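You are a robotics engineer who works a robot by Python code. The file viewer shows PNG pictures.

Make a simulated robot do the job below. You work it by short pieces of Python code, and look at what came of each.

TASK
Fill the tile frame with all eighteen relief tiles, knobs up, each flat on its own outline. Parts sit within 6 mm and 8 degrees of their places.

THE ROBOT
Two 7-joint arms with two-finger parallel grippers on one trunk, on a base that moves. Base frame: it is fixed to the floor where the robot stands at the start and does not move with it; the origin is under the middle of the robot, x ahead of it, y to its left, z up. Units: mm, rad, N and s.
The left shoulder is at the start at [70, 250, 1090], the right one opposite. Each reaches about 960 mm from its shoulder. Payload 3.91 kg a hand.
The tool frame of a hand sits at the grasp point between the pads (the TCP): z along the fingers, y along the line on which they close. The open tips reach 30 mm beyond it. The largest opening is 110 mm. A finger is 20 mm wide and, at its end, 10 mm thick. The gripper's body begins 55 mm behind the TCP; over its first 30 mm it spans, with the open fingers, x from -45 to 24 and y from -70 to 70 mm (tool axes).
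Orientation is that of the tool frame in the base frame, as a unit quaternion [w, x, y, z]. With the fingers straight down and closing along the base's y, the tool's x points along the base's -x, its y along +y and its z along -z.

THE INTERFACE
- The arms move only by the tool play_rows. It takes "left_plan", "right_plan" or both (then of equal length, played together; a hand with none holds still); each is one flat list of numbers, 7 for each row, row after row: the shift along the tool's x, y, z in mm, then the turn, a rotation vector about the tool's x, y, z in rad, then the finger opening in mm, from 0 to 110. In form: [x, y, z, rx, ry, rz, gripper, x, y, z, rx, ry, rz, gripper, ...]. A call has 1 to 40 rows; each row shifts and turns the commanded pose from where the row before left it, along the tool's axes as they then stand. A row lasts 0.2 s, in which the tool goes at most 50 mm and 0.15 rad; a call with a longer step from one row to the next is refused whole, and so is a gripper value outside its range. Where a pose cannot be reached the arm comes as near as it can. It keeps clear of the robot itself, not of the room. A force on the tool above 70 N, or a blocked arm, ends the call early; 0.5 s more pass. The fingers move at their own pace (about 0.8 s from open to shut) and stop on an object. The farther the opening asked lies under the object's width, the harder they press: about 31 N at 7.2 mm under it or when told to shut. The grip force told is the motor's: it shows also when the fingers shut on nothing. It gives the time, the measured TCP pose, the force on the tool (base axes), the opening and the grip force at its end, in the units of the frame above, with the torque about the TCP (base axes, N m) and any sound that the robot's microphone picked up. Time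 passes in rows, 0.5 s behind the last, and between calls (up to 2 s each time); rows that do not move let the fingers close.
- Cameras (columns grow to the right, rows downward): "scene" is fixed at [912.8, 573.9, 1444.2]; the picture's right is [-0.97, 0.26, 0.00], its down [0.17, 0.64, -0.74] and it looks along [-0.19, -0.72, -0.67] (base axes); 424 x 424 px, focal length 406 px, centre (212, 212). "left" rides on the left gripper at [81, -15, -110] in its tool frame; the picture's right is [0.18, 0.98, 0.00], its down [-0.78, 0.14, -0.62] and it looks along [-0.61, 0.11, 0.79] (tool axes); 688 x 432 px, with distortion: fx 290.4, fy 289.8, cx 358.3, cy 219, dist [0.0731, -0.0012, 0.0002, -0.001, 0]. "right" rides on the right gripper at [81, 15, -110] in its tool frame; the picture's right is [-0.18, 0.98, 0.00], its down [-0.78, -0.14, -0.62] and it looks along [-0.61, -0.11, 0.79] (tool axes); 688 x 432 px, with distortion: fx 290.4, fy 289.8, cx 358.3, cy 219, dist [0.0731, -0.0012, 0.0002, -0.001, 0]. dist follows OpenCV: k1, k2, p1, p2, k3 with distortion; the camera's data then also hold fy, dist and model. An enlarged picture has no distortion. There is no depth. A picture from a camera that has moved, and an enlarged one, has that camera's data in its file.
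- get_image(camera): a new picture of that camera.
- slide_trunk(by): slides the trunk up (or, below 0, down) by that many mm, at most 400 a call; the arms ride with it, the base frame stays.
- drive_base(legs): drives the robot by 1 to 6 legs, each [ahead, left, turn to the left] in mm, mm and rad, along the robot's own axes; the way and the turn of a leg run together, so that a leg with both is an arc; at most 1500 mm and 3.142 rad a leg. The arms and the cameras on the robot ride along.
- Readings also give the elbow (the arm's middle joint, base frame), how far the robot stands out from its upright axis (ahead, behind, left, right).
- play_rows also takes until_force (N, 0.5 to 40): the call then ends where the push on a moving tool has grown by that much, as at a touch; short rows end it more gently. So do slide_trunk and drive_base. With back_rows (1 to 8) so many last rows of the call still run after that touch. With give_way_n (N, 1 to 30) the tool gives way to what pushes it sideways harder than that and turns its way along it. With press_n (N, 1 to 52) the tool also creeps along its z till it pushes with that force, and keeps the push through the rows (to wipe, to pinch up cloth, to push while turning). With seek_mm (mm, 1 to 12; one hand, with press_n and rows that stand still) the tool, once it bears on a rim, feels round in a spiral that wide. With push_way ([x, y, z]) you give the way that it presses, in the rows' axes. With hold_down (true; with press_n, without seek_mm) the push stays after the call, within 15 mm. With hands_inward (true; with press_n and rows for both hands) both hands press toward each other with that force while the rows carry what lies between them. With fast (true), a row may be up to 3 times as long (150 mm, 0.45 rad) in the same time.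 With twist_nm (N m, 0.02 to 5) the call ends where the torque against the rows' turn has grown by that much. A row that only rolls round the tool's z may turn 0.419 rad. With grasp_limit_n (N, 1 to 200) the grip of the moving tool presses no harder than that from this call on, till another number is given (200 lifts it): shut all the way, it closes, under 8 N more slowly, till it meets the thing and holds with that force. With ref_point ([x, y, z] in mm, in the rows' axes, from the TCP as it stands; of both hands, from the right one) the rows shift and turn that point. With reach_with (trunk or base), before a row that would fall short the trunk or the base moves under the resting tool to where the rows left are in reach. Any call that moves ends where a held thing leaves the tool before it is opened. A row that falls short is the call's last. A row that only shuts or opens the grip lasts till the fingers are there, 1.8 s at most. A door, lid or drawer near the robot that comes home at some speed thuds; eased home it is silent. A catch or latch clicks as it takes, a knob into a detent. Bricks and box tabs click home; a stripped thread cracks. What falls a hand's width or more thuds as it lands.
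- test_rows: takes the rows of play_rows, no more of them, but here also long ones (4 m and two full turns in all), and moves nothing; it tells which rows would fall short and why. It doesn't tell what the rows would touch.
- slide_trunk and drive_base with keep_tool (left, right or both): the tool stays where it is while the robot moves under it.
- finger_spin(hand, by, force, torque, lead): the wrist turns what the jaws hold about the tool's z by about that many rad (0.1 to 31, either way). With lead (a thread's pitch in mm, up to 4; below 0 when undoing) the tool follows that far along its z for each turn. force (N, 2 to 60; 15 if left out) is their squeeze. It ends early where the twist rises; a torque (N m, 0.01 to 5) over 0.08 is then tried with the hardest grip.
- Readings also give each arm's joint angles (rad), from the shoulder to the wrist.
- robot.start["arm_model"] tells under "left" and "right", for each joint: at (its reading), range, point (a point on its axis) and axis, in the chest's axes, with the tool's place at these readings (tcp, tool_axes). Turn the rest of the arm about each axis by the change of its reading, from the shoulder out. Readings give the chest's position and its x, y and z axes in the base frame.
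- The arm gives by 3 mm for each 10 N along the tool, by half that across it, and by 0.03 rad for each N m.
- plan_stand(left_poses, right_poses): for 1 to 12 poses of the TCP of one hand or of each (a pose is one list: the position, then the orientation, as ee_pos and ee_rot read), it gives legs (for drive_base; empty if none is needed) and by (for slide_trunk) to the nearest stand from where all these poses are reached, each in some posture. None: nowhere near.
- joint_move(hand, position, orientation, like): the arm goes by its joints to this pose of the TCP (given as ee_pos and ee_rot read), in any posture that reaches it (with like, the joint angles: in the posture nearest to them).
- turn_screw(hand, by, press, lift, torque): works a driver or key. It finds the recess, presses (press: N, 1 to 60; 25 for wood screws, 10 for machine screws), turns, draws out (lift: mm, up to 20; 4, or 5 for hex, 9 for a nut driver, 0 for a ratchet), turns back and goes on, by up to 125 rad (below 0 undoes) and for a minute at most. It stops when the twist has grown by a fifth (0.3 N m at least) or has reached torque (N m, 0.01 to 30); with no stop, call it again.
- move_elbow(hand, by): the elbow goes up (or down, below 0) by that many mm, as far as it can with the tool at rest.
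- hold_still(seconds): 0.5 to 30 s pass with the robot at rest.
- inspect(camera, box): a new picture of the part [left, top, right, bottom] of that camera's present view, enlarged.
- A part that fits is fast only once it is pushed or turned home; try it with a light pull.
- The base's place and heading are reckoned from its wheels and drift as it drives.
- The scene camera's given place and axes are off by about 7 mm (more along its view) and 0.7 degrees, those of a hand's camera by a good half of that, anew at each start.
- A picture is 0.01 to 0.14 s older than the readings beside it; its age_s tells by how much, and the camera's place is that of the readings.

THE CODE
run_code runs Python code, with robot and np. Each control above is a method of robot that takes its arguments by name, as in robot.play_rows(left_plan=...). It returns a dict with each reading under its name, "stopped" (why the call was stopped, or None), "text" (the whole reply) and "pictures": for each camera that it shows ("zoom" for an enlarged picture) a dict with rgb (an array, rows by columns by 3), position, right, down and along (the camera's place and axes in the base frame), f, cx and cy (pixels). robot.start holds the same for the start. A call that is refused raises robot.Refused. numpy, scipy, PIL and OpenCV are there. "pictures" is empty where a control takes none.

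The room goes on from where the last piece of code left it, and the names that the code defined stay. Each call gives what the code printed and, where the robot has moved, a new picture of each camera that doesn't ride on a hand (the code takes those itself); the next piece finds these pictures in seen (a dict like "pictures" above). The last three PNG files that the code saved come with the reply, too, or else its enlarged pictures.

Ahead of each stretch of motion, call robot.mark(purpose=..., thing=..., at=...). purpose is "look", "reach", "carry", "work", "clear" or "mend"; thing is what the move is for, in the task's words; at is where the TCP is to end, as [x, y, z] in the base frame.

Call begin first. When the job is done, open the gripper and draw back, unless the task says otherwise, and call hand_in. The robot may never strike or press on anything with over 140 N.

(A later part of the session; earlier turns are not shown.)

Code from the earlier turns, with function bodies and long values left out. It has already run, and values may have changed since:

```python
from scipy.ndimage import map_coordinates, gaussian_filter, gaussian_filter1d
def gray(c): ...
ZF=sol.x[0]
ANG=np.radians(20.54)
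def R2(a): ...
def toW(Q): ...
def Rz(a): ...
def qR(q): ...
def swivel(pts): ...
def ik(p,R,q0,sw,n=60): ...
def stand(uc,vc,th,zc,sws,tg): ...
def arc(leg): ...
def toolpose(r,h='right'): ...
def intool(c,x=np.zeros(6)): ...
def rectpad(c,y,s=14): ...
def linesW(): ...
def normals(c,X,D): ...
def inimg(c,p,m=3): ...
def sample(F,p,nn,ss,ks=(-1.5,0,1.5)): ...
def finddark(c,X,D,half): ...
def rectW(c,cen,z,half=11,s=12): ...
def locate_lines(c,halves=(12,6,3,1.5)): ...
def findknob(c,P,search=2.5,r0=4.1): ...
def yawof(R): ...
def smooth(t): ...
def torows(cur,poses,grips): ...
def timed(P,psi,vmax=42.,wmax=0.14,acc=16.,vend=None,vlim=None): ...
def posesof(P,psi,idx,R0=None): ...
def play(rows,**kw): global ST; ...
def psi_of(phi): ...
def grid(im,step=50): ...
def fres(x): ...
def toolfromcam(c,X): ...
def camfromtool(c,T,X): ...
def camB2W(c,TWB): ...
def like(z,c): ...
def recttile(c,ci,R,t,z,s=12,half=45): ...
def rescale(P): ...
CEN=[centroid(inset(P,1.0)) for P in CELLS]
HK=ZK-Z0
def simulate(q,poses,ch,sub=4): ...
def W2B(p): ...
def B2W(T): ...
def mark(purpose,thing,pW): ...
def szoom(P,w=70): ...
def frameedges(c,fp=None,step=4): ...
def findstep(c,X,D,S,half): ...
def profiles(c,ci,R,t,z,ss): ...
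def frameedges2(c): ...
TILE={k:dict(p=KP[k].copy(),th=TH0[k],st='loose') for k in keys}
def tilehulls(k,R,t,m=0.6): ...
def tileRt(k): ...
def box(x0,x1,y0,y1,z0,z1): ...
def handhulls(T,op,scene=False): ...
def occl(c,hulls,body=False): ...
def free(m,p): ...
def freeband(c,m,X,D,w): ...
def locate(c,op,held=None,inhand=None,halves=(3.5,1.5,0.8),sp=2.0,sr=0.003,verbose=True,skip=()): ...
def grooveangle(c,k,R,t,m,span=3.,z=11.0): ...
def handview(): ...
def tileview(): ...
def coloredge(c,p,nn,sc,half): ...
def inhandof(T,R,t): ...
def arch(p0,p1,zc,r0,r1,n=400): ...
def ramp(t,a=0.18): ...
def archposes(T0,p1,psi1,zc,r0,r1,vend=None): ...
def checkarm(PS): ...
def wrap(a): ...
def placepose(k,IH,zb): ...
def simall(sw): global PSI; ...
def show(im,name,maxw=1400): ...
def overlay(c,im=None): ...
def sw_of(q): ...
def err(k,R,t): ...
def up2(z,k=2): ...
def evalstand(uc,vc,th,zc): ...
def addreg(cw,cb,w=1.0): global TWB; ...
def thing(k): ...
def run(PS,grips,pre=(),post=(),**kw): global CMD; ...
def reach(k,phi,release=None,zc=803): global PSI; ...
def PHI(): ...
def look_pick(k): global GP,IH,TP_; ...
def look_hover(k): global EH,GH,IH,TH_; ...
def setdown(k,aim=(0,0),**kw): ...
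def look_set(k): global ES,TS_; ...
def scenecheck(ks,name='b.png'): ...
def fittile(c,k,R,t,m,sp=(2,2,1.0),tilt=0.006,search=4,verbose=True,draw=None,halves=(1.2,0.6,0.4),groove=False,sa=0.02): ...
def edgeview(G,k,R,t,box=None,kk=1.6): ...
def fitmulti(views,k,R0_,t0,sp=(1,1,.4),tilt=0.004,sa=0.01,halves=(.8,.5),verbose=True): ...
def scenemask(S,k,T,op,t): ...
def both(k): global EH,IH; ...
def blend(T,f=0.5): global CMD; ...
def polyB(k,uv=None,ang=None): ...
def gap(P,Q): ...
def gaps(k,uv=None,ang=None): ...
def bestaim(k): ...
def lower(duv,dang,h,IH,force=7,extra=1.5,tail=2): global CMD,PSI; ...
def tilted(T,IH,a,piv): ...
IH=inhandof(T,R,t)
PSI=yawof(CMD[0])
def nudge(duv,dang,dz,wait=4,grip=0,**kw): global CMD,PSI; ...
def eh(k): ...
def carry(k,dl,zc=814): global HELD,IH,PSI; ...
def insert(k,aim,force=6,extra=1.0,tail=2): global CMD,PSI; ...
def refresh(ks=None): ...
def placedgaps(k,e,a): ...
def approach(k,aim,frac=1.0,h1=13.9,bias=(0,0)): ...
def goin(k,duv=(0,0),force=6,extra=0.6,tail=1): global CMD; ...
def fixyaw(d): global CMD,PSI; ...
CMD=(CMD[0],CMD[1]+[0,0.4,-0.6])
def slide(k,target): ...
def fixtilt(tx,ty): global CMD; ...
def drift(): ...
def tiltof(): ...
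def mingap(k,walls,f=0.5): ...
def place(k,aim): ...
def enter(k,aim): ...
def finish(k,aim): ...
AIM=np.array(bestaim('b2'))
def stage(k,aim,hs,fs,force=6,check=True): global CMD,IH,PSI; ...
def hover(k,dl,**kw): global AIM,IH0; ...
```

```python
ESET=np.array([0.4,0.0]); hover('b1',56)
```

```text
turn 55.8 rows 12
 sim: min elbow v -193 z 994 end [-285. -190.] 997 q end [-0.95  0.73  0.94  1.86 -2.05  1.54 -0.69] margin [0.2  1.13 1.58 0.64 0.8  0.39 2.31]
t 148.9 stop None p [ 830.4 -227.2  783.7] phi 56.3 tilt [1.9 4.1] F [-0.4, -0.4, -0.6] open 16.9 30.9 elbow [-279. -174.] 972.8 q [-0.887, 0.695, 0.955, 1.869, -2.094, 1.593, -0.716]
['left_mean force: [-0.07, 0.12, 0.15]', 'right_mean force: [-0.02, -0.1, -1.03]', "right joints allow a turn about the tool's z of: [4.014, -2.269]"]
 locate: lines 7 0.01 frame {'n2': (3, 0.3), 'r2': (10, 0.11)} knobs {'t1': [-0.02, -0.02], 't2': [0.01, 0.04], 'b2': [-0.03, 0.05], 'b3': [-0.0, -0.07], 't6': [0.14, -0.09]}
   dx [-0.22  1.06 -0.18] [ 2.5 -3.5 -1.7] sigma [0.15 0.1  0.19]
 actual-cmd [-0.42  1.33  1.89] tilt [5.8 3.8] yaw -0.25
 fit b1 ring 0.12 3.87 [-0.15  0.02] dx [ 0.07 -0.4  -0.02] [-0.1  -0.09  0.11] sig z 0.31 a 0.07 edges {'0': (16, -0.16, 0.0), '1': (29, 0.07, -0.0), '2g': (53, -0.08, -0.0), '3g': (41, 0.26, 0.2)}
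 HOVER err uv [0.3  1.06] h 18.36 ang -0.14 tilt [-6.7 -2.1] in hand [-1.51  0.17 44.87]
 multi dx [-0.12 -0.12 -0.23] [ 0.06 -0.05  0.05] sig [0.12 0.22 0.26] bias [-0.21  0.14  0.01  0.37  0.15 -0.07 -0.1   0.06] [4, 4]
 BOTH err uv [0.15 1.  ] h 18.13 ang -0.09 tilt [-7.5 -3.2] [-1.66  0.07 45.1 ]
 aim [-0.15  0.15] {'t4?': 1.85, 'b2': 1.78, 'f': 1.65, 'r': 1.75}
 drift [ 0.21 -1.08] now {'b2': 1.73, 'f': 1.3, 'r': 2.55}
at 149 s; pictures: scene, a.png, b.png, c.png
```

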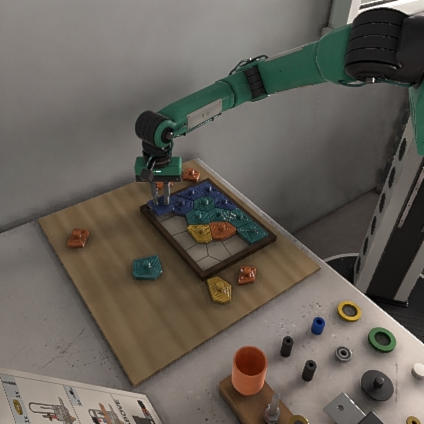

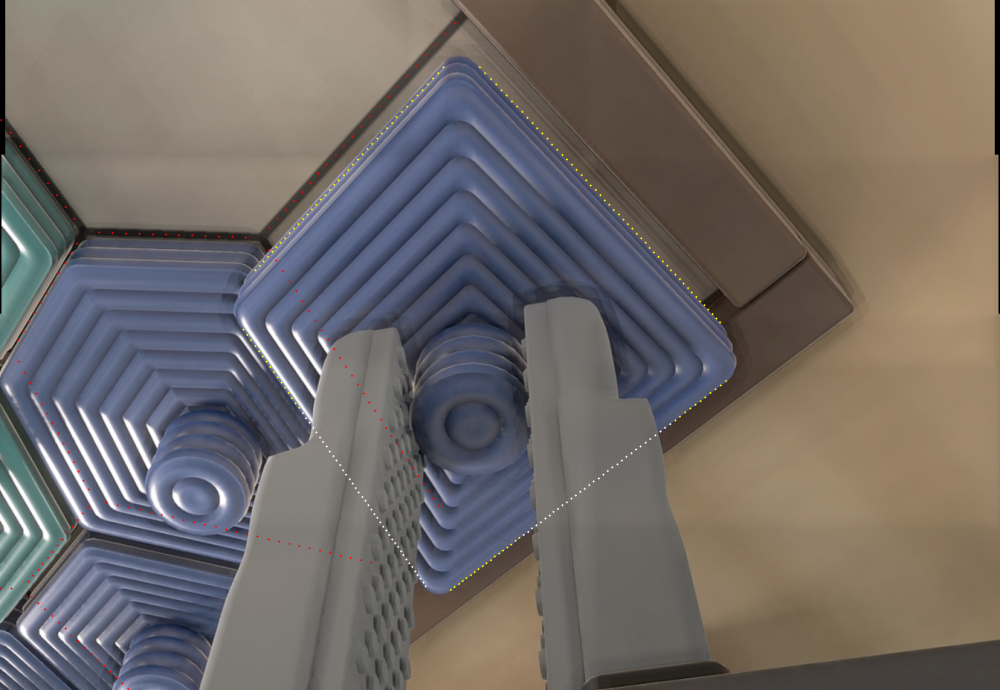

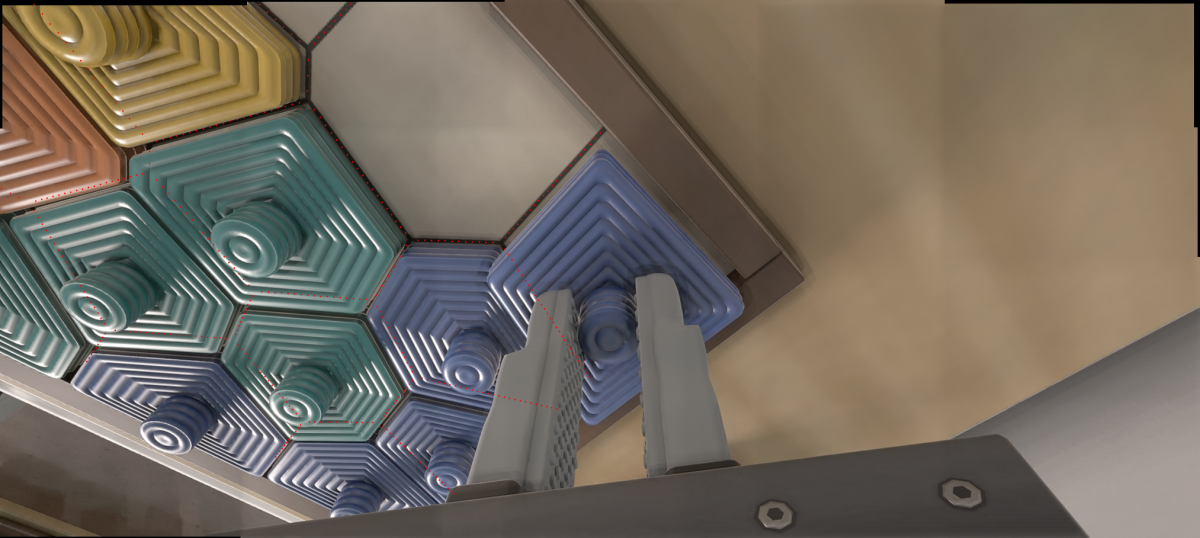

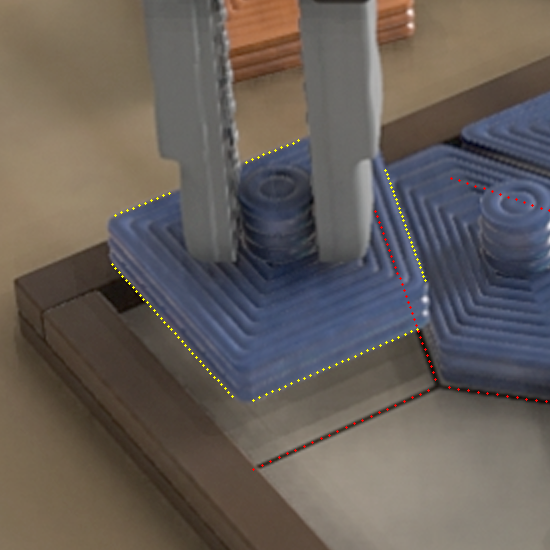

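```python
def finddark(c,X,D,half):
    p,nn,sc=normals(c,X,D); ds=0.05; s=np.arange(-half-1.5,half+1.5+.001,ds)
    v=sample(gray(c),p,nn,s[None]*sc[:,None]); v=gaussian_filter1d(v,0.15/ds,axis=1); k=int((1.3 if half>1 else 1.0)/ds)
    a,b,m=v[:,:-2*k],v[:,2*k:],v[:,k:-k]; score=(np.minimum(a,b)-m)/(np.maximum(a,b)+5); s=s[k:-k]
    i=score.argmax(1); ar=np.arange(len(p)); ok=(score[ar,i]>0.22)&(np.minimum(a,b)[ar,i]>30)&inimg(c,p,8)
    off=np.zeros(len(p))
    for j in np.where(ok)[0]:
        seg=v[j,i[j]:i[j]+2*k+1]; bg=np.linspace(seg[0],seg[-1],len(seg)); dep=1-seg/bg; w=np.clip(dep-dep.max()*0.4,0,None)
        off[j]=s[i[j]]+((np.arange(len(seg))-k)*ds)@w/w.sum()
    return p+nn*(off*sc)[:,None],ok
V,C=look_hover('b1'); both('b1'); IH0=IH; print(placedgaps('b1',*eh('b1')[:2]))
show(overlay(GH)[0:500,0:800],'a.png')
```

```text
locate: lines 10 0.01 frame {'n2': (3, 0.26), 'r2': (8, 0.14)} knobs {'t1': [-0.03, -0.03], 't2': [-0.0, 0.01], 'b2': [-0.08, 0.09], 'b3': [0.0, -0.08], 't6': [0.12, -0.11]}
   dx [-0.32  1.03 -0.21] [ 2.5 -3.6 -1.5] sigma [0.12 0.1  0.19]
 actual-cmd [-0.5   1.34  1.84] tilt [5.9 3.8] yaw -0.23
 fit b1 ring 0.12 3.88 [-0.12  0.04] dx [ 0.05 -0.13 -0.08] [-0.15 -0.07  0.  ] sig z 0.31 a 0.07 edges {'0': (16, -0.12, 0.2), '1': (29, 0.04, -0.0), '2g': (53, 0.01, -0.0), '3g': (41, -0.18, 0.6)}
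 HOVER err uv [0.08 0.88] h 18.00 ang -0.07 tilt [-8.8 -0.5] in hand [-1.77  0.16 45.18]
 multi dx [-0.07 -0.08 -0.18] [ 0.06 -0.08  0.11] sig [0.12 0.22 0.26] bias [-0.14  0.09  0.07 -0.19  0.12 -0.05 -0.09 -0.01] [4, 4]
 BOTH err uv [-0.02  0.83] h 17.83 ang 0.04 tilt [-10.2  -1.7] [-1.87  0.1  45.36]
{'b2': 1.71, 'f': 1.5, 'r': 2.4}
at 149 s; pictures: b.png, c.png, a.png
```

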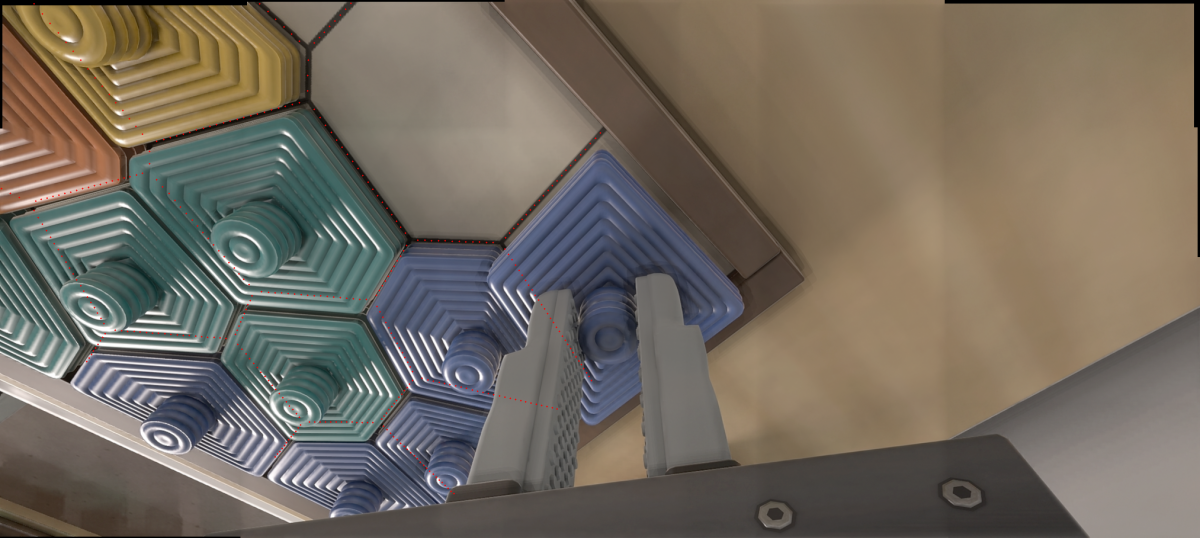

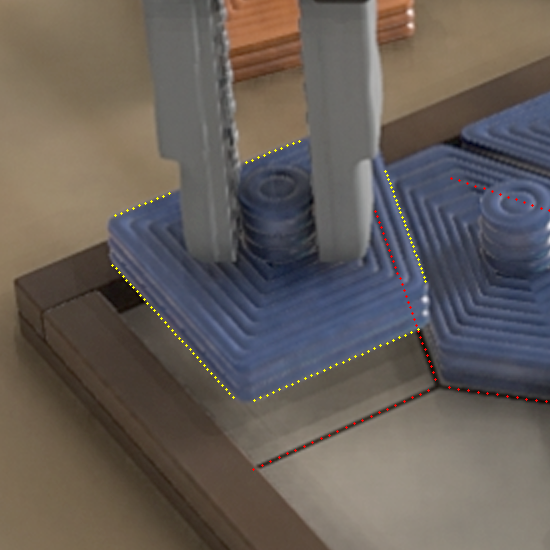

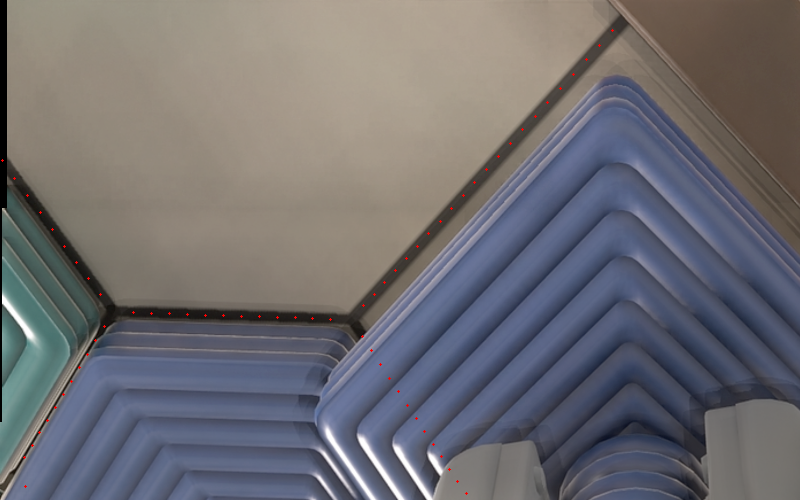

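```python
print(place('b1',np.array([-0.15,0.0])))
```

```text
t 149.5 stop None p [ 831.2 -228.4  777.8] phi 56.3 tilt [1.9 4.1] F [-0.1, -0.5, -0.6] open 16.9 30.8 elbow [-275. -175.] 971.1 q [-0.883, 0.693, 0.942, 1.862, -2.1, 1.587, -0.716]
["right joints allow a turn about the tool's z of: [4.014, -2.269]"]
 steered [-0.39  0.27] 0.0
 locate: lines 12 0.01 frame {'f0': (3, -0.59), 'r2': (8, 0.2)} knobs {'t1': [-0.07, 0.01], 't2': [0.02, -0.02], 'b3': [0.0, -0.02], 't6': [0.07, -0.09]}
   dx [ 0.23 -0.65  0.33] [-0.6 -3.4 -0.8] sigma [0.13 0.1  0.19]
 actual-cmd [0.08 1.86 1.5 ] tilt [5.4 2.4] yaw -0.24
 fit b1 ring 0.12 3.88 [-0.1   0.04] dx [ 0.05 -0.05 -0.04] [-0.13 -0.06 -0.04] sig z 0.31 a 0.07 edges {'0': (15, -0.08, 0.0), '1': (29, 0.04, -0.0), '2g': (53, 0.07, 0.0), '3g': (41, -0.15, -0.1)}
 HOVER err uv [0.3  1.27] h 13.52 ang 0.00 tilt [-10.9   2. ] in hand [-1.92  0.16 45.4 ]
 in-hand change 0.08
 gaps {'t4?': 0.73, 'b2': 1.84, 'f': 1.2, 'r': 2.87} drift [-0.25 -1.3 ]
t 150.5 stop None p [ 830.1 -228.6  772.3] phi 56.3 tilt [1.9 4.1] F [0.2, 0.6, -0.6] open 16.9 31.2 elbow [-280. -174.] 973.4 q [-0.883, 0.688, 0.934, 1.859, -2.105, 1.574, -0.717]
["right joints allow a turn about the tool's z of: [4.189, -2.269]"]
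 steered [-0.  0.] 0.0
 locate: lines 12 0.02 frame {'r2': (9, 0.13)} knobs {'t1': [-0.11, 0.01], 't2': [0.09, 0.02], 'b3': [-0.05, -0.07], 't6': [0.13, -0.04]}
   dx [-0.76 -0.47  0.22] [ 0.7 -2.6 -0.7] sigma [0.12 0.1  0.18]
 actual-cmd [-1.19  1.33  0.01] tilt [5.8 1. ] yaw -0.19
 fit b1 ring 0.12 3.89 [-0.11  0.03] dx [ 0.02 -0.09 -0.06] [-0.19  0.03 -0.05] sig z 0.31 a 0.07 edges {'0': (15, -0.1, 0.1), '1': (29, 0.04, -0.0), '2g': (53, 0.08, 0.0), '3g': (41, -0.12, -0.0)}
 HOVER err uv [-1.12  1.13] h 8.31 ang 0.03 tilt [-9.6  4.5] in hand [-1.95  0.14 45.41]
 in-hand change 0.10
 gaps {'t4?': 0.85, 'b2': 0.57, 'f': 2.61, 'r': 2.71} drift [ 0.72 -1.26]
t 151.7 stop None p [ 830.4 -229.1  764.7] phi 56.3 tilt [1.9 4.1] F [0.3, -0.3, -1.1] open 16.9 31.0 elbow [-278. -174.] 966.1 q [-0.876, 0.689, 0.918, 1.841, -2.112, 1.559, -0.726]
["right joints allow a turn about the tool's z of: [4.189, -2.269]"]
 steered [0. 0.] 0.0
 locate: lines 10 0.01 frame {'n2': (5, 0.49), 'f0': (5, -0.61), 'r2': (11, 0.13)} knobs {'t1': [-0.04, -0.0], 't2': [0.04, 0.01], 'b2': [-0.13, 0.1], 'b3': [0.05, -0.05], 't6': [0.07, -0.12]}
   dx [-0.36  0.16  0.77] [ 2.7 -4.2 -0.5] sigma [0.12 0.09 0.16]
 rigid err uv [-0.24 -0.08] h 0.60 ang 0.02 tilt [-10.1  -1.9]
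 fit b1 ring 0.12 3.95 [0.07 0.13] dx [-0.37 -0.13  0.  ] [ 0.02 -0.1  -0.2 ] sig z 0.03 a 0.05 edges {'0': (15, 0.18, 0.2), '1': (29, 0.17, 0.1), '2g': (53, -0.12, -0.0), '3g': (41, -0.06, -0.1)}
 SET err uv [-0.86 -0.29] h 0.00 ang -0.18 tilt [-1.8 -0.4]
 gaps {'t4?': 2.23, 'b2': 1.07, 'f': 2.32, 'r': 1.23} E [0.08 0.28 1.06]
set
at 152 s; pictures: scene, b.png, a.png
```

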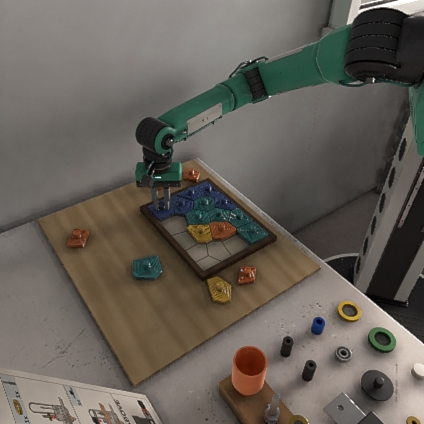

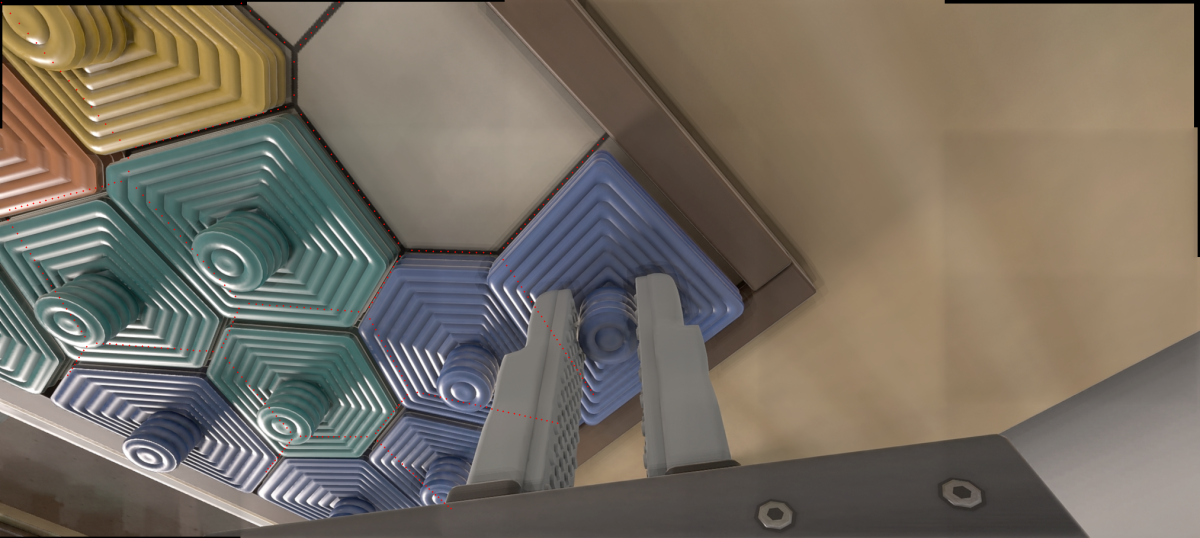

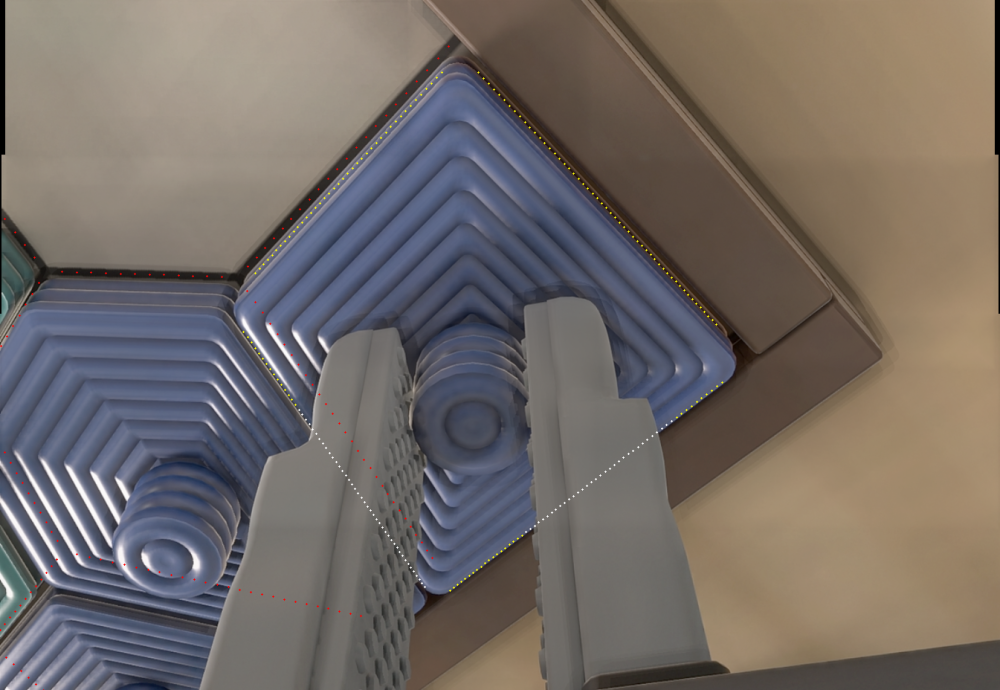

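```python
TILE['b1']['p']=np.r_[toW(CEN[10]+[-0.4,-0.15]),ZF+HK]; TILE['b1']['th']=ANG
def finish(k,aim):
    h=eh(k)[2]; stage(k,aim,[h-1.5,h-4,1.8,-1.1],[.3,.7,1,1],check=False); return 'set'
fixtilt(0.002,0.001); fixyaw(-0.15); CMD=(CMD[0],CMD[1]+[0,0.2,0.5]); GZ=44.4
reach('o2',55,release='b1'); V,C=look_pick('o2'); refresh()
```

```text
t 152.3 stop None p [ 830.4 -229.4  764.5] phi 56.3 tilt [1.9 4.1] F [-0.3, -0.3, -0.2] open 33.6 0.0 elbow [-279. -175.] 968.5 q [-0.876, 0.689, 0.918, 1.84, -2.11, 1.559, -0.726]
['left_mean force: [-0.12, -0.03, -0.04]', 'right_mean force: [0.2, -0.12, -0.66]', "right joints allow a turn about the tool's z of: [4.189, -2.269]"]
 sim: min elbow v -185 z 977 end [-357. -178.] 990 q end [-1.    0.55  1.09  1.7  -2.07  1.49 -1.03] margin [0.12 0.96 1.43 0.65 0.76 0.4  1.97]
t 154.3 stop None p [ 810.9 -362.2  754.8] phi 55.8 tilt [-0.6  7.2] F [0.3, 0.1, 0.2] open 33.6 0.0 elbow [-343. -154.] 949.6 q [-0.895, 0.501, 1.136, 1.705, -2.149, 1.588, -1.093]
["right joints allow a turn about the tool's z of: [4.538, -1.92]"]
 locate: lines 0 0.00 frame {} knobs {'o1': [-0.13, 0.08], 'o2': [0.22, 0.02], 'b4': [-0.0, -0.1]}
   dx [-0.27 -0.6   0.04] [-0.1 -1.2  0.6] sigma [0.19 0.12 0.23]
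 actual-cmd [-1.4   0.76 -1.58] fk-cmd [-1.3   1.39 -1.58] tilt [-0.3  3.1] yaw 0.07
 fit o2 ring 0.12 3.87 [0.01 0.22] dx [ 0.12 -0.27  0.02] [-0.08  0.04 -0.07] sig z 0.34 a 0.06 edges {'0': (24, 0.12, -0.1), '1g': (26, 0.2, 0.2), '2': (50, -0.11, -0.0), '3': (21, 0.08, 0.2)}
 in hand [-0.74  1.77 42.79]
 knobs moved {'y1': [0.02, 0.02], 'o3': [-0.05, 0.1], 't1': [0.01, -0.06], 't2': [-0.01, 0.03], 't3': [-0.02, -0.01], 'b1': [0.18, 0.64], 't5': [-0.05, 0.21], 'b2': [-0.09, 0.1], 'b3': [-0.08, 0.11], 'b4': [-0.02, 0.13], 'b5': [-0.01, 0.07], 't6': [-0.05, 0.18]}
at 154 s; pictures: scene, a.png
```

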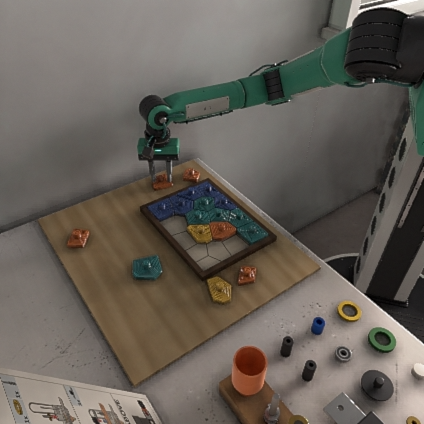

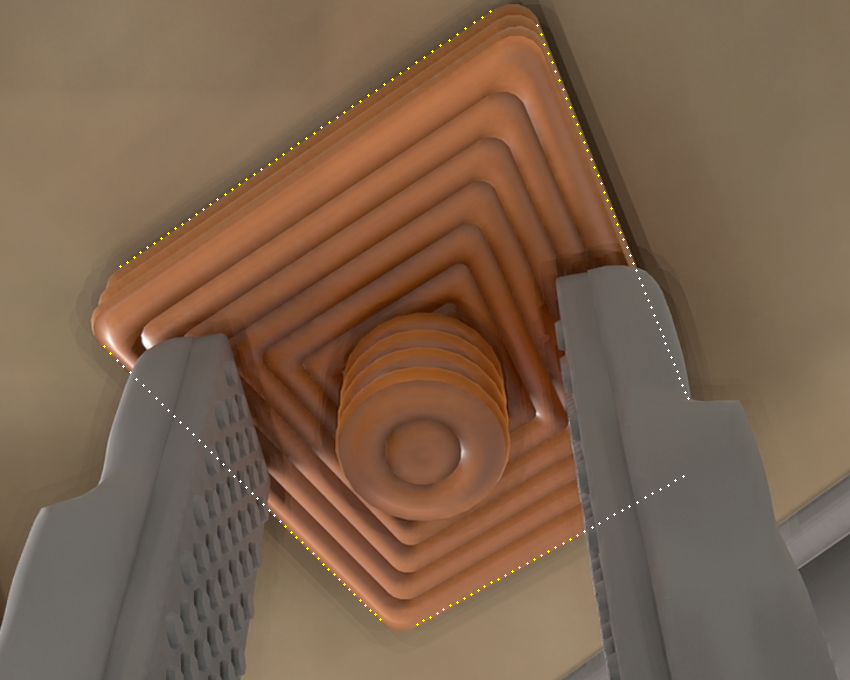

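```python
ESET=np.array([-0.3,0.0]); hover('o2',11,zc=811)
```

```text
turn 11.4 rows 12
 sim: min elbow v -163 z 899 end [-292. -119.] 899 q end [-0.64  0.56  0.54  2.31 -2.38  1.82 -0.44] margin [0.23 0.89 1.38 0.17 0.48 0.14 1.92]
t 157.9 stop None p [671.4 -62.9 780.2] phi 67.5 tilt [0. 0.] F [-0.3, -0.1, -1.5] open 16.8 31.3 elbow [-265. -146.] 928.1 q [-0.737, 0.667, 0.522, 2.328, -2.311, 1.716, -0.342]
['left_mean force: [-0.49, 0.13, 0.35]', 'right_mean force: [0.01, -0.05, -0.44]', "right joints allow a turn about the tool's z of: [3.665, -2.967]"]
 locate: lines 121 0.02 frame {'n2': (12, 0.07), 'f1': (46, -0.05), 'f2': (5, 0.0), 'l0': (6, -0.57)} knobs {'y1': [-0.19, 0.01]}
   dx [ 0.27 -0.06 -0.85] [-0.4 -2.7 -0.4] sigma [0.05 0.07 0.11]
 actual-cmd [-1.7  -0.56  0.37] tilt [ 3.7 -2.7] yaw 0.37
 fit o2 ring 0.12 3.90 [0.03 0.19] dx [ 0.03  0.05 -0.01] [ 0.02  0.16 -0.12] sig z 0.28 a 0.06 edges {'0': (9, 0.08, -0.1), '1g': (48, 0.08, 0.1), '2': (50, -0.1, 0.0), '3': (17, 0.11, -0.1)}
 HOVER err uv [-1.63 -0.05] h 16.86 ang 0.25 tilt [-1.4  6.8] in hand [-6.90e-01  2.00e-02  4.28e+01]
 multi dx [-0.05  0.04  0.12] [-0.02 -0.08 -0.06] sig [0.12 0.2  0.27] bias [ 0.07  0.13 -0.14  0.08  0.04 -0.15  0.13  0.18] [4, 4]
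 BOTH err uv [-1.66  0.  ] h 16.98 ang 0.19 tilt [-2.7  7.1] [-6.500e-01 -3.000e-02  4.268e+01]
 aim [-0.6 -0.6] {'o3': 2.23, 't5': 2.91, 'y2?': 2.5, 'l': 2.2}
 drift [1.05 0.02] now {'o3': 2.81, 't5': 1.79, 'l': 1.49}
at 158 s; pictures: scene, a.png, b.png, c.png
```

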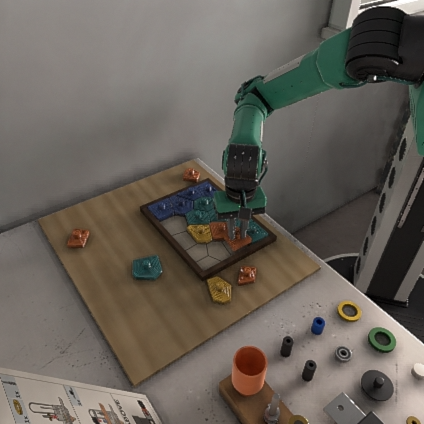

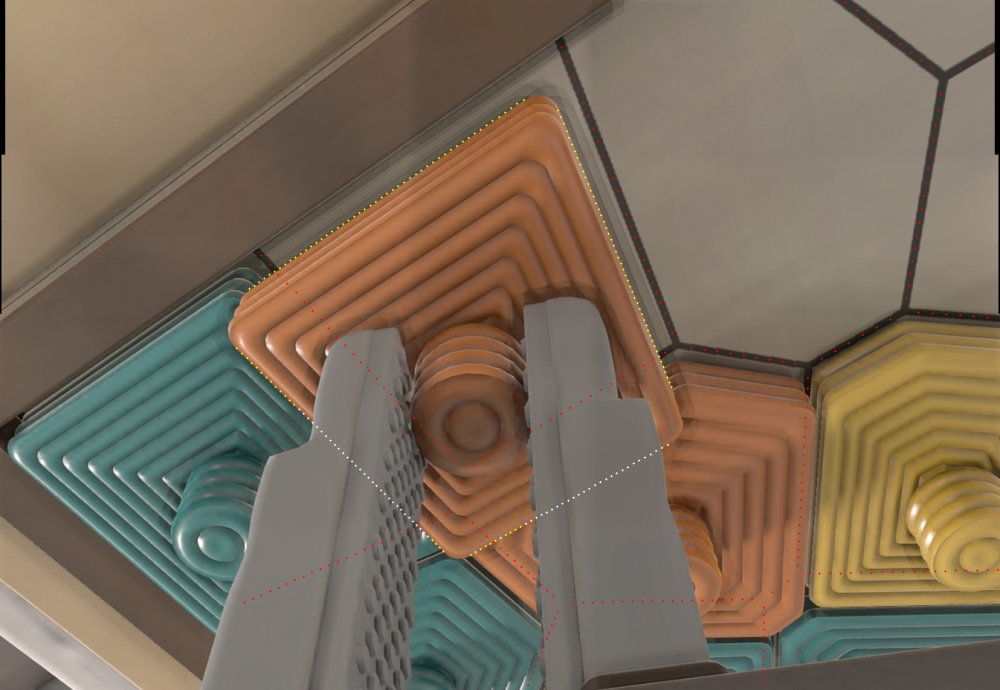

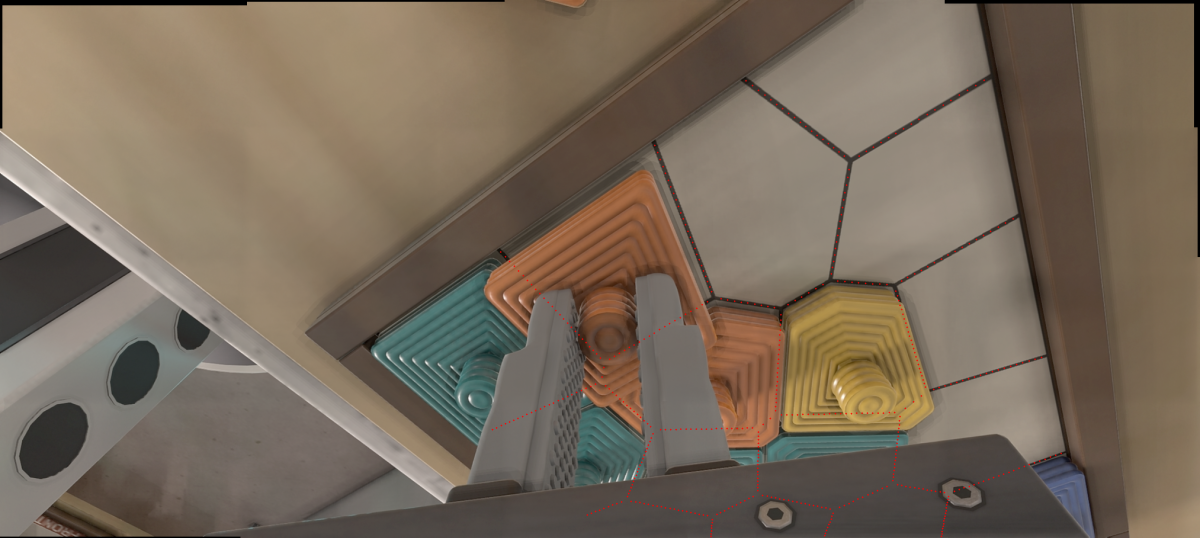

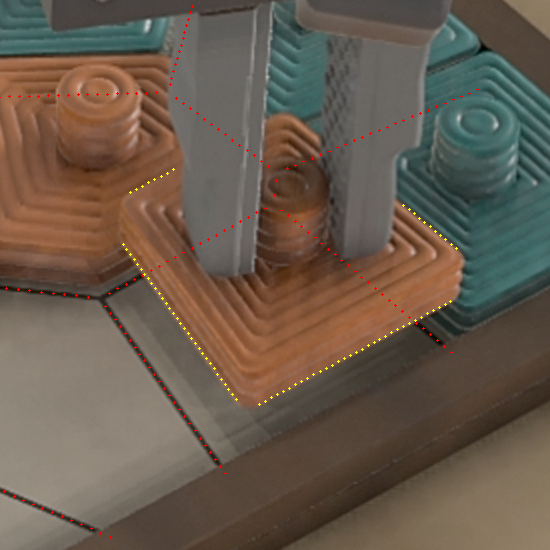

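```python
ESET=np.array([-1.2,-0.3]); print(place('o2',np.array([-0.7,-0.5])))
```

```text
t 158.5 stop None p [674.2 -63.6 776. ] phi 67.5 tilt [-0.  -2.8] F [0.1, 0.6, -0.4] open 16.8 30.8 elbow [-265. -145.] 932.3 q [-0.737, 0.667, 0.515, 2.32, -2.318, 1.705, -0.347]
["right joints allow a turn about the tool's z of: [3.665, -2.967]"]
 steered [ 0.57 -0.55] 0.0
 locate: lines 97 0.02 frame {'n2': (13, 0.03), 'f1': (46, -0.0), 'f2': (5, 0.0), 'l0': (3, -0.59)} knobs {'y1': [-0.15, -0.01]}
   dx [-0.1   0.18  0.12] [-0.2 -2.3  0.6] sigma [0.07 0.08 0.13]
 actual-cmd [-1.19 -0.39  0.02] tilt [ 3.3 -4.1] yaw 0.40
 fit o2 ring 0.12 3.89 [0.01 0.2 ] dx [ 0.05  0.01 -0.06] [0.04 0.14 0.05] sig z 0.28 a 0.06 edges {'0': (9, 0.07, -0.2), '1g': (48, 0.07, 0.1), '2': (50, -0.12, 0.0), '3': (18, 0.1, -0.1)}
 HOVER err uv [-0.54 -0.63] h 13.49 ang 0.27 tilt [0.1 7.8] in hand [-6.400e-01  2.000e-02  4.274e+01]
 in-hand change 0.08
 gaps {'o3': 2.11, 't5': 2.84, 'y2?': 2.33, 'l': 2.09} drift [0.01 0.06]
t 159.5 stop None p [673.5 -63.7 772.3] phi 66.9 tilt [-1.5 -4.2] F [-0.8, 0.0, -0.7] open 16.8 30.5 elbow [-265. -145.] 929.2 q [-0.733, 0.663, 0.506, 2.313, -2.325, 1.7, -0.342]
["right joints allow a turn about the tool's z of: [3.665, -2.967]"]
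 steered [-0.  0.] -0.21
 locate: lines 96 0.02 frame {'n2': (12, 0.06), 'f1': (46, 0.0), 'f2': (5, 0.0)} knobs {'y1': [-0.1, 0.03]}
   dx [-0.6  -0.14 -0.91] [ 0.2 -3.3 -1.2] sigma [0.07 0.09 0.13]
 actual-cmd [-1.41 -0.61 -0.44] tilt [ 2.  -4.8] yaw 0.06
 fit o2 ring 0.12 3.92 [-0.    0.18] dx [ 0.05 -0.03 -0.09] [-0.06  0.13  0.04] sig z 0.28 a 0.06 edges {'0': (9, 0.05, -0.3), '1g': (48, 0.07, 0.1), '2': (50, -0.13, -0.0), '3': (17, 0.08, -0.0)}
 HOVER err uv [-0.9  -0.79] h 9.31 ang -0.29 tilt [ 1.3 10.1] in hand [-6.700e-01  3.000e-02  4.277e+01]
 in-hand change 0.11
 gaps {'o3': 1.94, 't5': 2.61, 'y2?': 2.61, 'l': 2.26} drift [0.22 0.15]
t 161.1 stop stopped in row 5 (right hand): the force on the tool changed by as much as was asked; the commanded pose now lies on the row's line, as far along as the tool got p [674.  -64.7 763.2] phi 66.9 tilt [-1.5 -4.2] F [0.2, 0.7, -0.1] open 16.8 30.9 elbow [-269. -143.] 929.4 q [-0.737, 0.658, 0.492, 2.297, -2.339, 1.679, -0.349]
["right joints allow a turn about the tool's z of: [3.665, -2.967]", "stopped in row 5 (right hand): the force on the tool changed by as much as was asked; the commanded pose now lies on the row's line, as far along as the tool got"]
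 steered [-0.  0.] 0.23
 locate: lines 95 0.02 frame {'n2': (11, 0.05), 'f1': (46, 0.0)} knobs {}
   dx [-0.62 -0.18 -0.46] [-0.6 -3.2 -0.1] sigma [0.07 0.1  0.13]
 rigid err uv [-0.71 -1.56] h 0.72 ang -0.32 tilt [-1.1  7.9]
 fit o2 ring 0.12 3.94 [0.08 0.21] dx [0.08 0.13 0.  ] [-0.07  0.06 -0.05] sig z 0.03 a 0.05 edges {'0': (11, 0.11, 0.7), '1g': (48, 0.12, 0.1), '2': (50, -0.05, -0.0), '3': (17, 0.17, -0.0)}
 SET err uv [-0.82 -1.78] h 0.00 ang -0.37 tilt [1.  1.2]
 gaps {'o3': 0.94, 't5': 2.64, 'y2?': 2.3, 'l': 3.19} E [-0.92 -1.33  1.29]
set
at 161 s; pictures: scene, b.png, a.png
```

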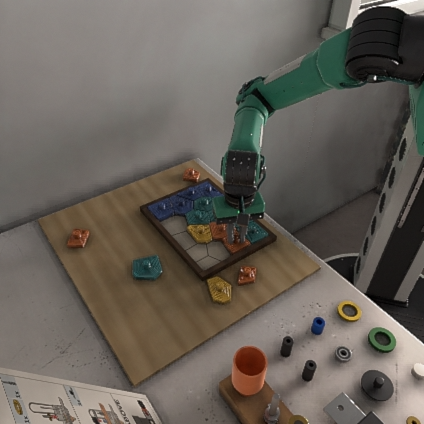

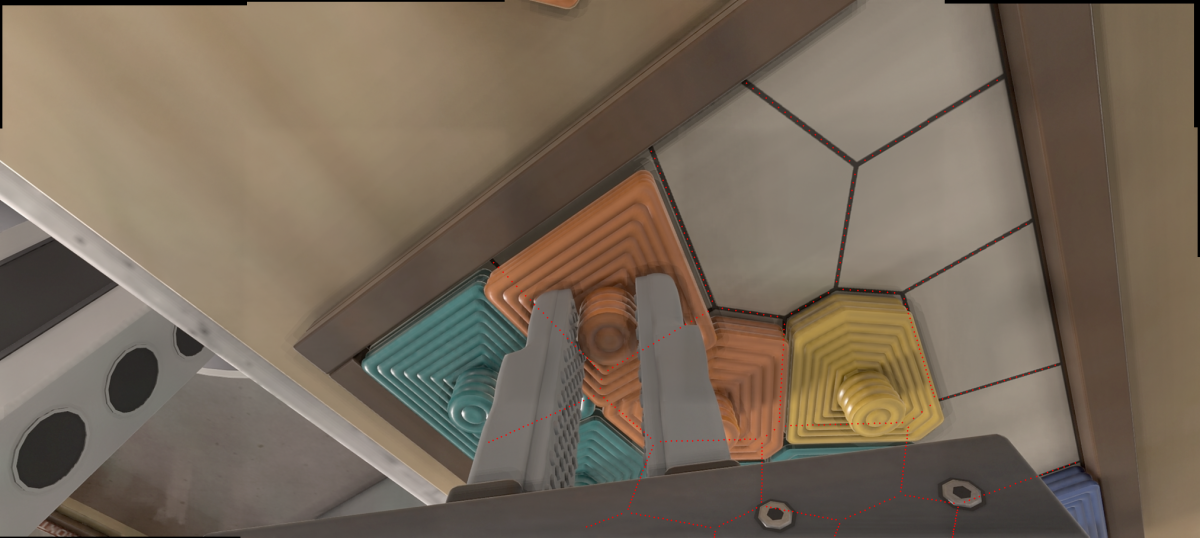

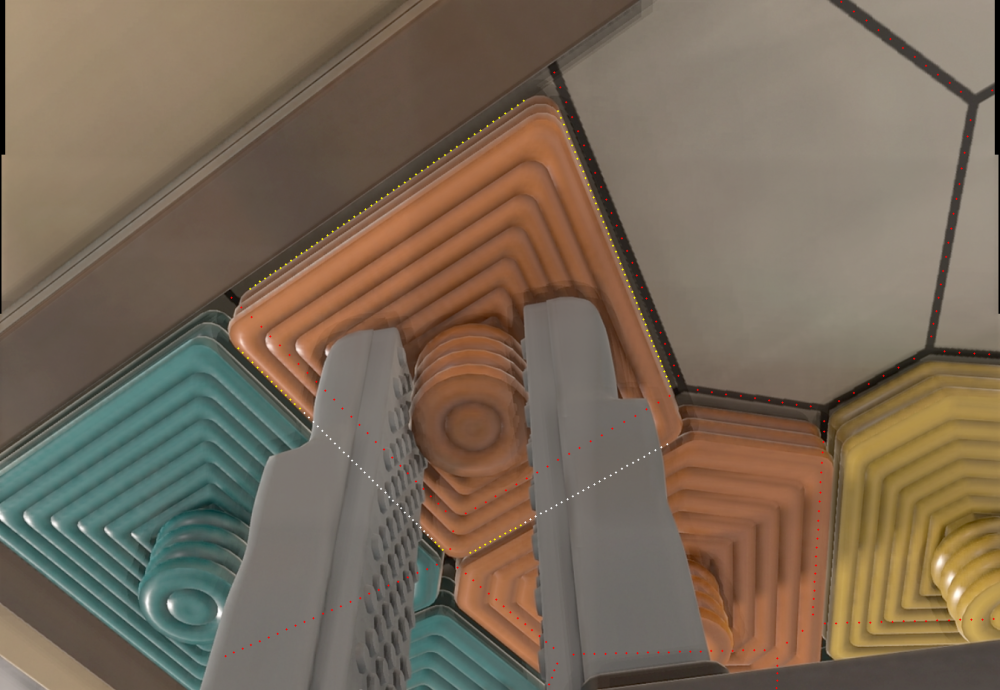

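```python
CMD=(CMD[0],CMD[1]+[-0.3,-0.3,1.2]); fixtilt(0.001,-0.002); GZ=44.4
reach('y2',85,release='o2'); V,C=look_pick('y2'); refresh()
```

```text
t 161.7 stop None p [673.8 -62.8 762.3] phi 66.9 tilt [-1.5 -4.2] F [0.3, 0.5, 0.0] open 33.7 0.0 elbow [-267. -145.] 927.5 q [-0.735, 0.66, 0.49, 2.295, -2.337, 1.681, -0.347]
['left_mean force: [0.23, 0.11, 0.11]', 'right_mean force: [0.04, 0.13, 0.26]', "right joints allow a turn about the tool's z of: [3.665, -2.967]"]
 sim: min elbow v -149 z 928 end [-122.  -97.] 928 q end [-0.24  0.89  0.09  2.   -2.26  1.67 -0.52] margin [0.42 1.07 2.04 0.19 0.54 0.24 2.48]
t 163.6 stop None p [747.8  58.5 758. ] phi 85.3 tilt [ 0.4 -2.8] F [0.5, -0.1, 0.6] open 33.7 0.1 elbow [-103. -105.] 945.1 q [-0.264, 0.949, 0.059, 2.016, -2.215, 1.62, -0.473]
["right joints allow a turn about the tool's z of: [3.84, -2.793]"]
 locate: lines 0 0.00 frame {'l0': (9, 0.0)} knobs {'y2': [0.08, 0.03], 'o5': [-0.06, -0.01]}
   dx [-0.65 -1.24 -1.14] [-0.2 -0.6 -0.2] sigma [0.12 0.26 0.31]
 actual-cmd [-0.29 -2.09  1.01] fk-cmd [ 0.31 -0.83  2.14] tilt [-0.5 -2.7] yaw -0.33
 fit y2 ring 0.12 3.84 [0.03 0.11] dx [ 0.01 -0.25 -0.43] [-0.01  0.01  0.2 ] sig z 0.29 a 0.06 edges {'0g': (16, -0.09, -0.1), '1': (9, -0.11, 0.3), '2g': (30, 0.05, -0.1), '3': (13, 0.04, 0.2), '4': (19, -0.03, -0.1), '5': (16, -0.01, 0.0)}
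 in hand [ 1.81  0.83 45.83]
 knobs moved {'o2': None, 'y1': [-0.01, 0.04], 'o3': None, 't1': None, 't2': None, 't3': None, 'b1': [0.14, -0.13], 't5': [0.06, -0.1], 'b2': [-0.02, -0.07], 'b3': None, 'b4': [0.02, 0.0], 'b5': None, 't6': None}
at 164 s; pictures: scene, a.png
```

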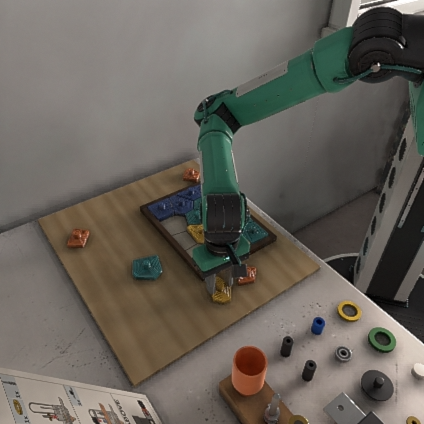

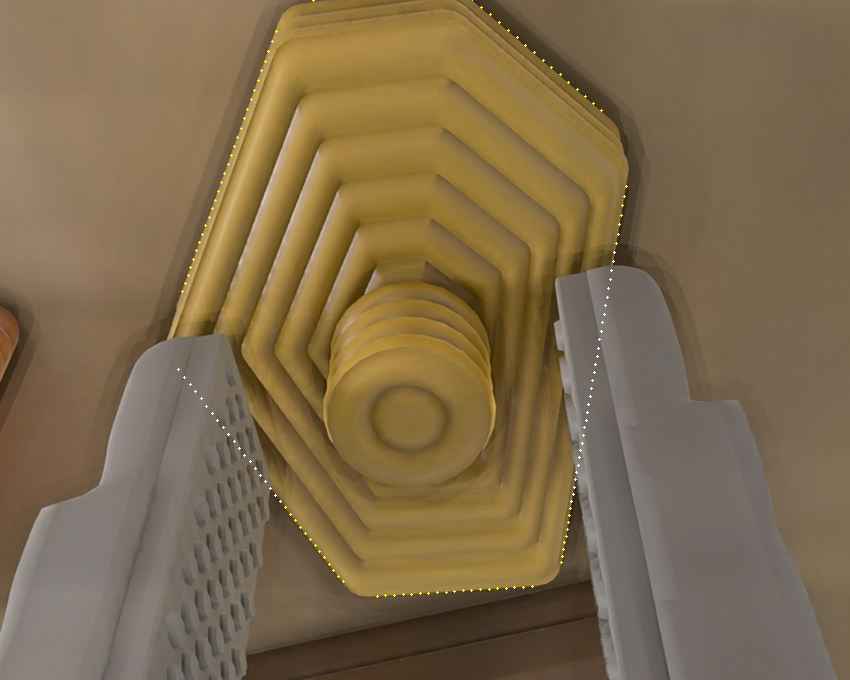

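```python
ESET=np.array([0.0,-0.5]); hover('y2',-169)
```

```text
turn -169.2 rows 25
 sim: min elbow v -114 z 854 end [-271.  -65.] 854 q end [-0.45  0.47  0.6   2.2  -2.46  1.95  2.  ] margin [0.71 0.88 1.96 0.28 0.4  0.   0.99]
t 169.8 stop None p [719.5 -53.7 782.3] phi -83.6 tilt [-5.9 -5.8] F [-0.7, 0.1, -1.2] open 16.8 30.7 elbow [-220. -149.] 938.2 q [-0.668, 0.763, 0.529, 2.211, -2.234, 1.705, 2.272]
['left_mean force: [-0.01, -0.26, 0.0]', 'right_mean force: [0.2, -0.19, -1.03]', "right joints allow a turn about the tool's z of: [1.047, -5.411]"]
 locate: lines 34 0.03 frame {'n2': (15, -0.0), 'f1': (25, -0.09), 'l1': (3, -0.35), 'l2': (22, 0.04)} knobs {'o2': [-0.33, -0.09], 'o3': [-0.01, -0.14], 't3': [-0.05, 0.1], 't5': [0.1, -0.07]}
   dx [ 0.36  0.74 -0.67] [-1.1  2.2 -1. ] sigma [0.07 0.05 0.1 ]
 actual-cmd [-0.06 -0.85  1.01] tilt [-7.9 -7.4] yaw -0.21
 fit y2 ring 0.12 3.89 [-0.    0.08] dx [-0.17  0.19  0.1 ] [-0.07 -0.01  0.11] sig z 0.26 a 0.13 edges {'0': (16, 0.01, 0.0), '1': (9, 0.06, 0.4), '2g': (30, -0.29, -0.1), '4': (13, -0.02, -0.1), '5': (18, 0.0, 0.1)}
 HOVER err uv [-0.91 -0.73] h 17.62 ang -0.10 tilt [ 7.5 11. ] in hand [ 1.57  0.07 45.74]
 multi dx [ 0.06 -0.07  0.12] [-0.06 -0.09 -0.08] sig [0.1  0.1  0.15] bias [-0.01  0.03 -0.37 -0.02 -0.01  0.06  0.02 -0.05  0.02] [5, 4]
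 BOTH err uv [-0.88 -0.81] h 17.74 ang -0.19 tilt [ 6.  12.1] [1.650e+00 4.000e-02 4.562e+01]
 aim [-0.3 -0. ] {'o1?': 2.26, 'o2': 2.0, 'y1': 1.54, 'o3': 2.95, 'o5?': 2.27, 'l': 1.6}
 drift [0.13 0.22] now {'o2': 1.67, 'y1': 0.76, 'o3': 1.9, 'l': 2.36}
at 170 s; pictures: scene, a.png, b.png, c.png
```

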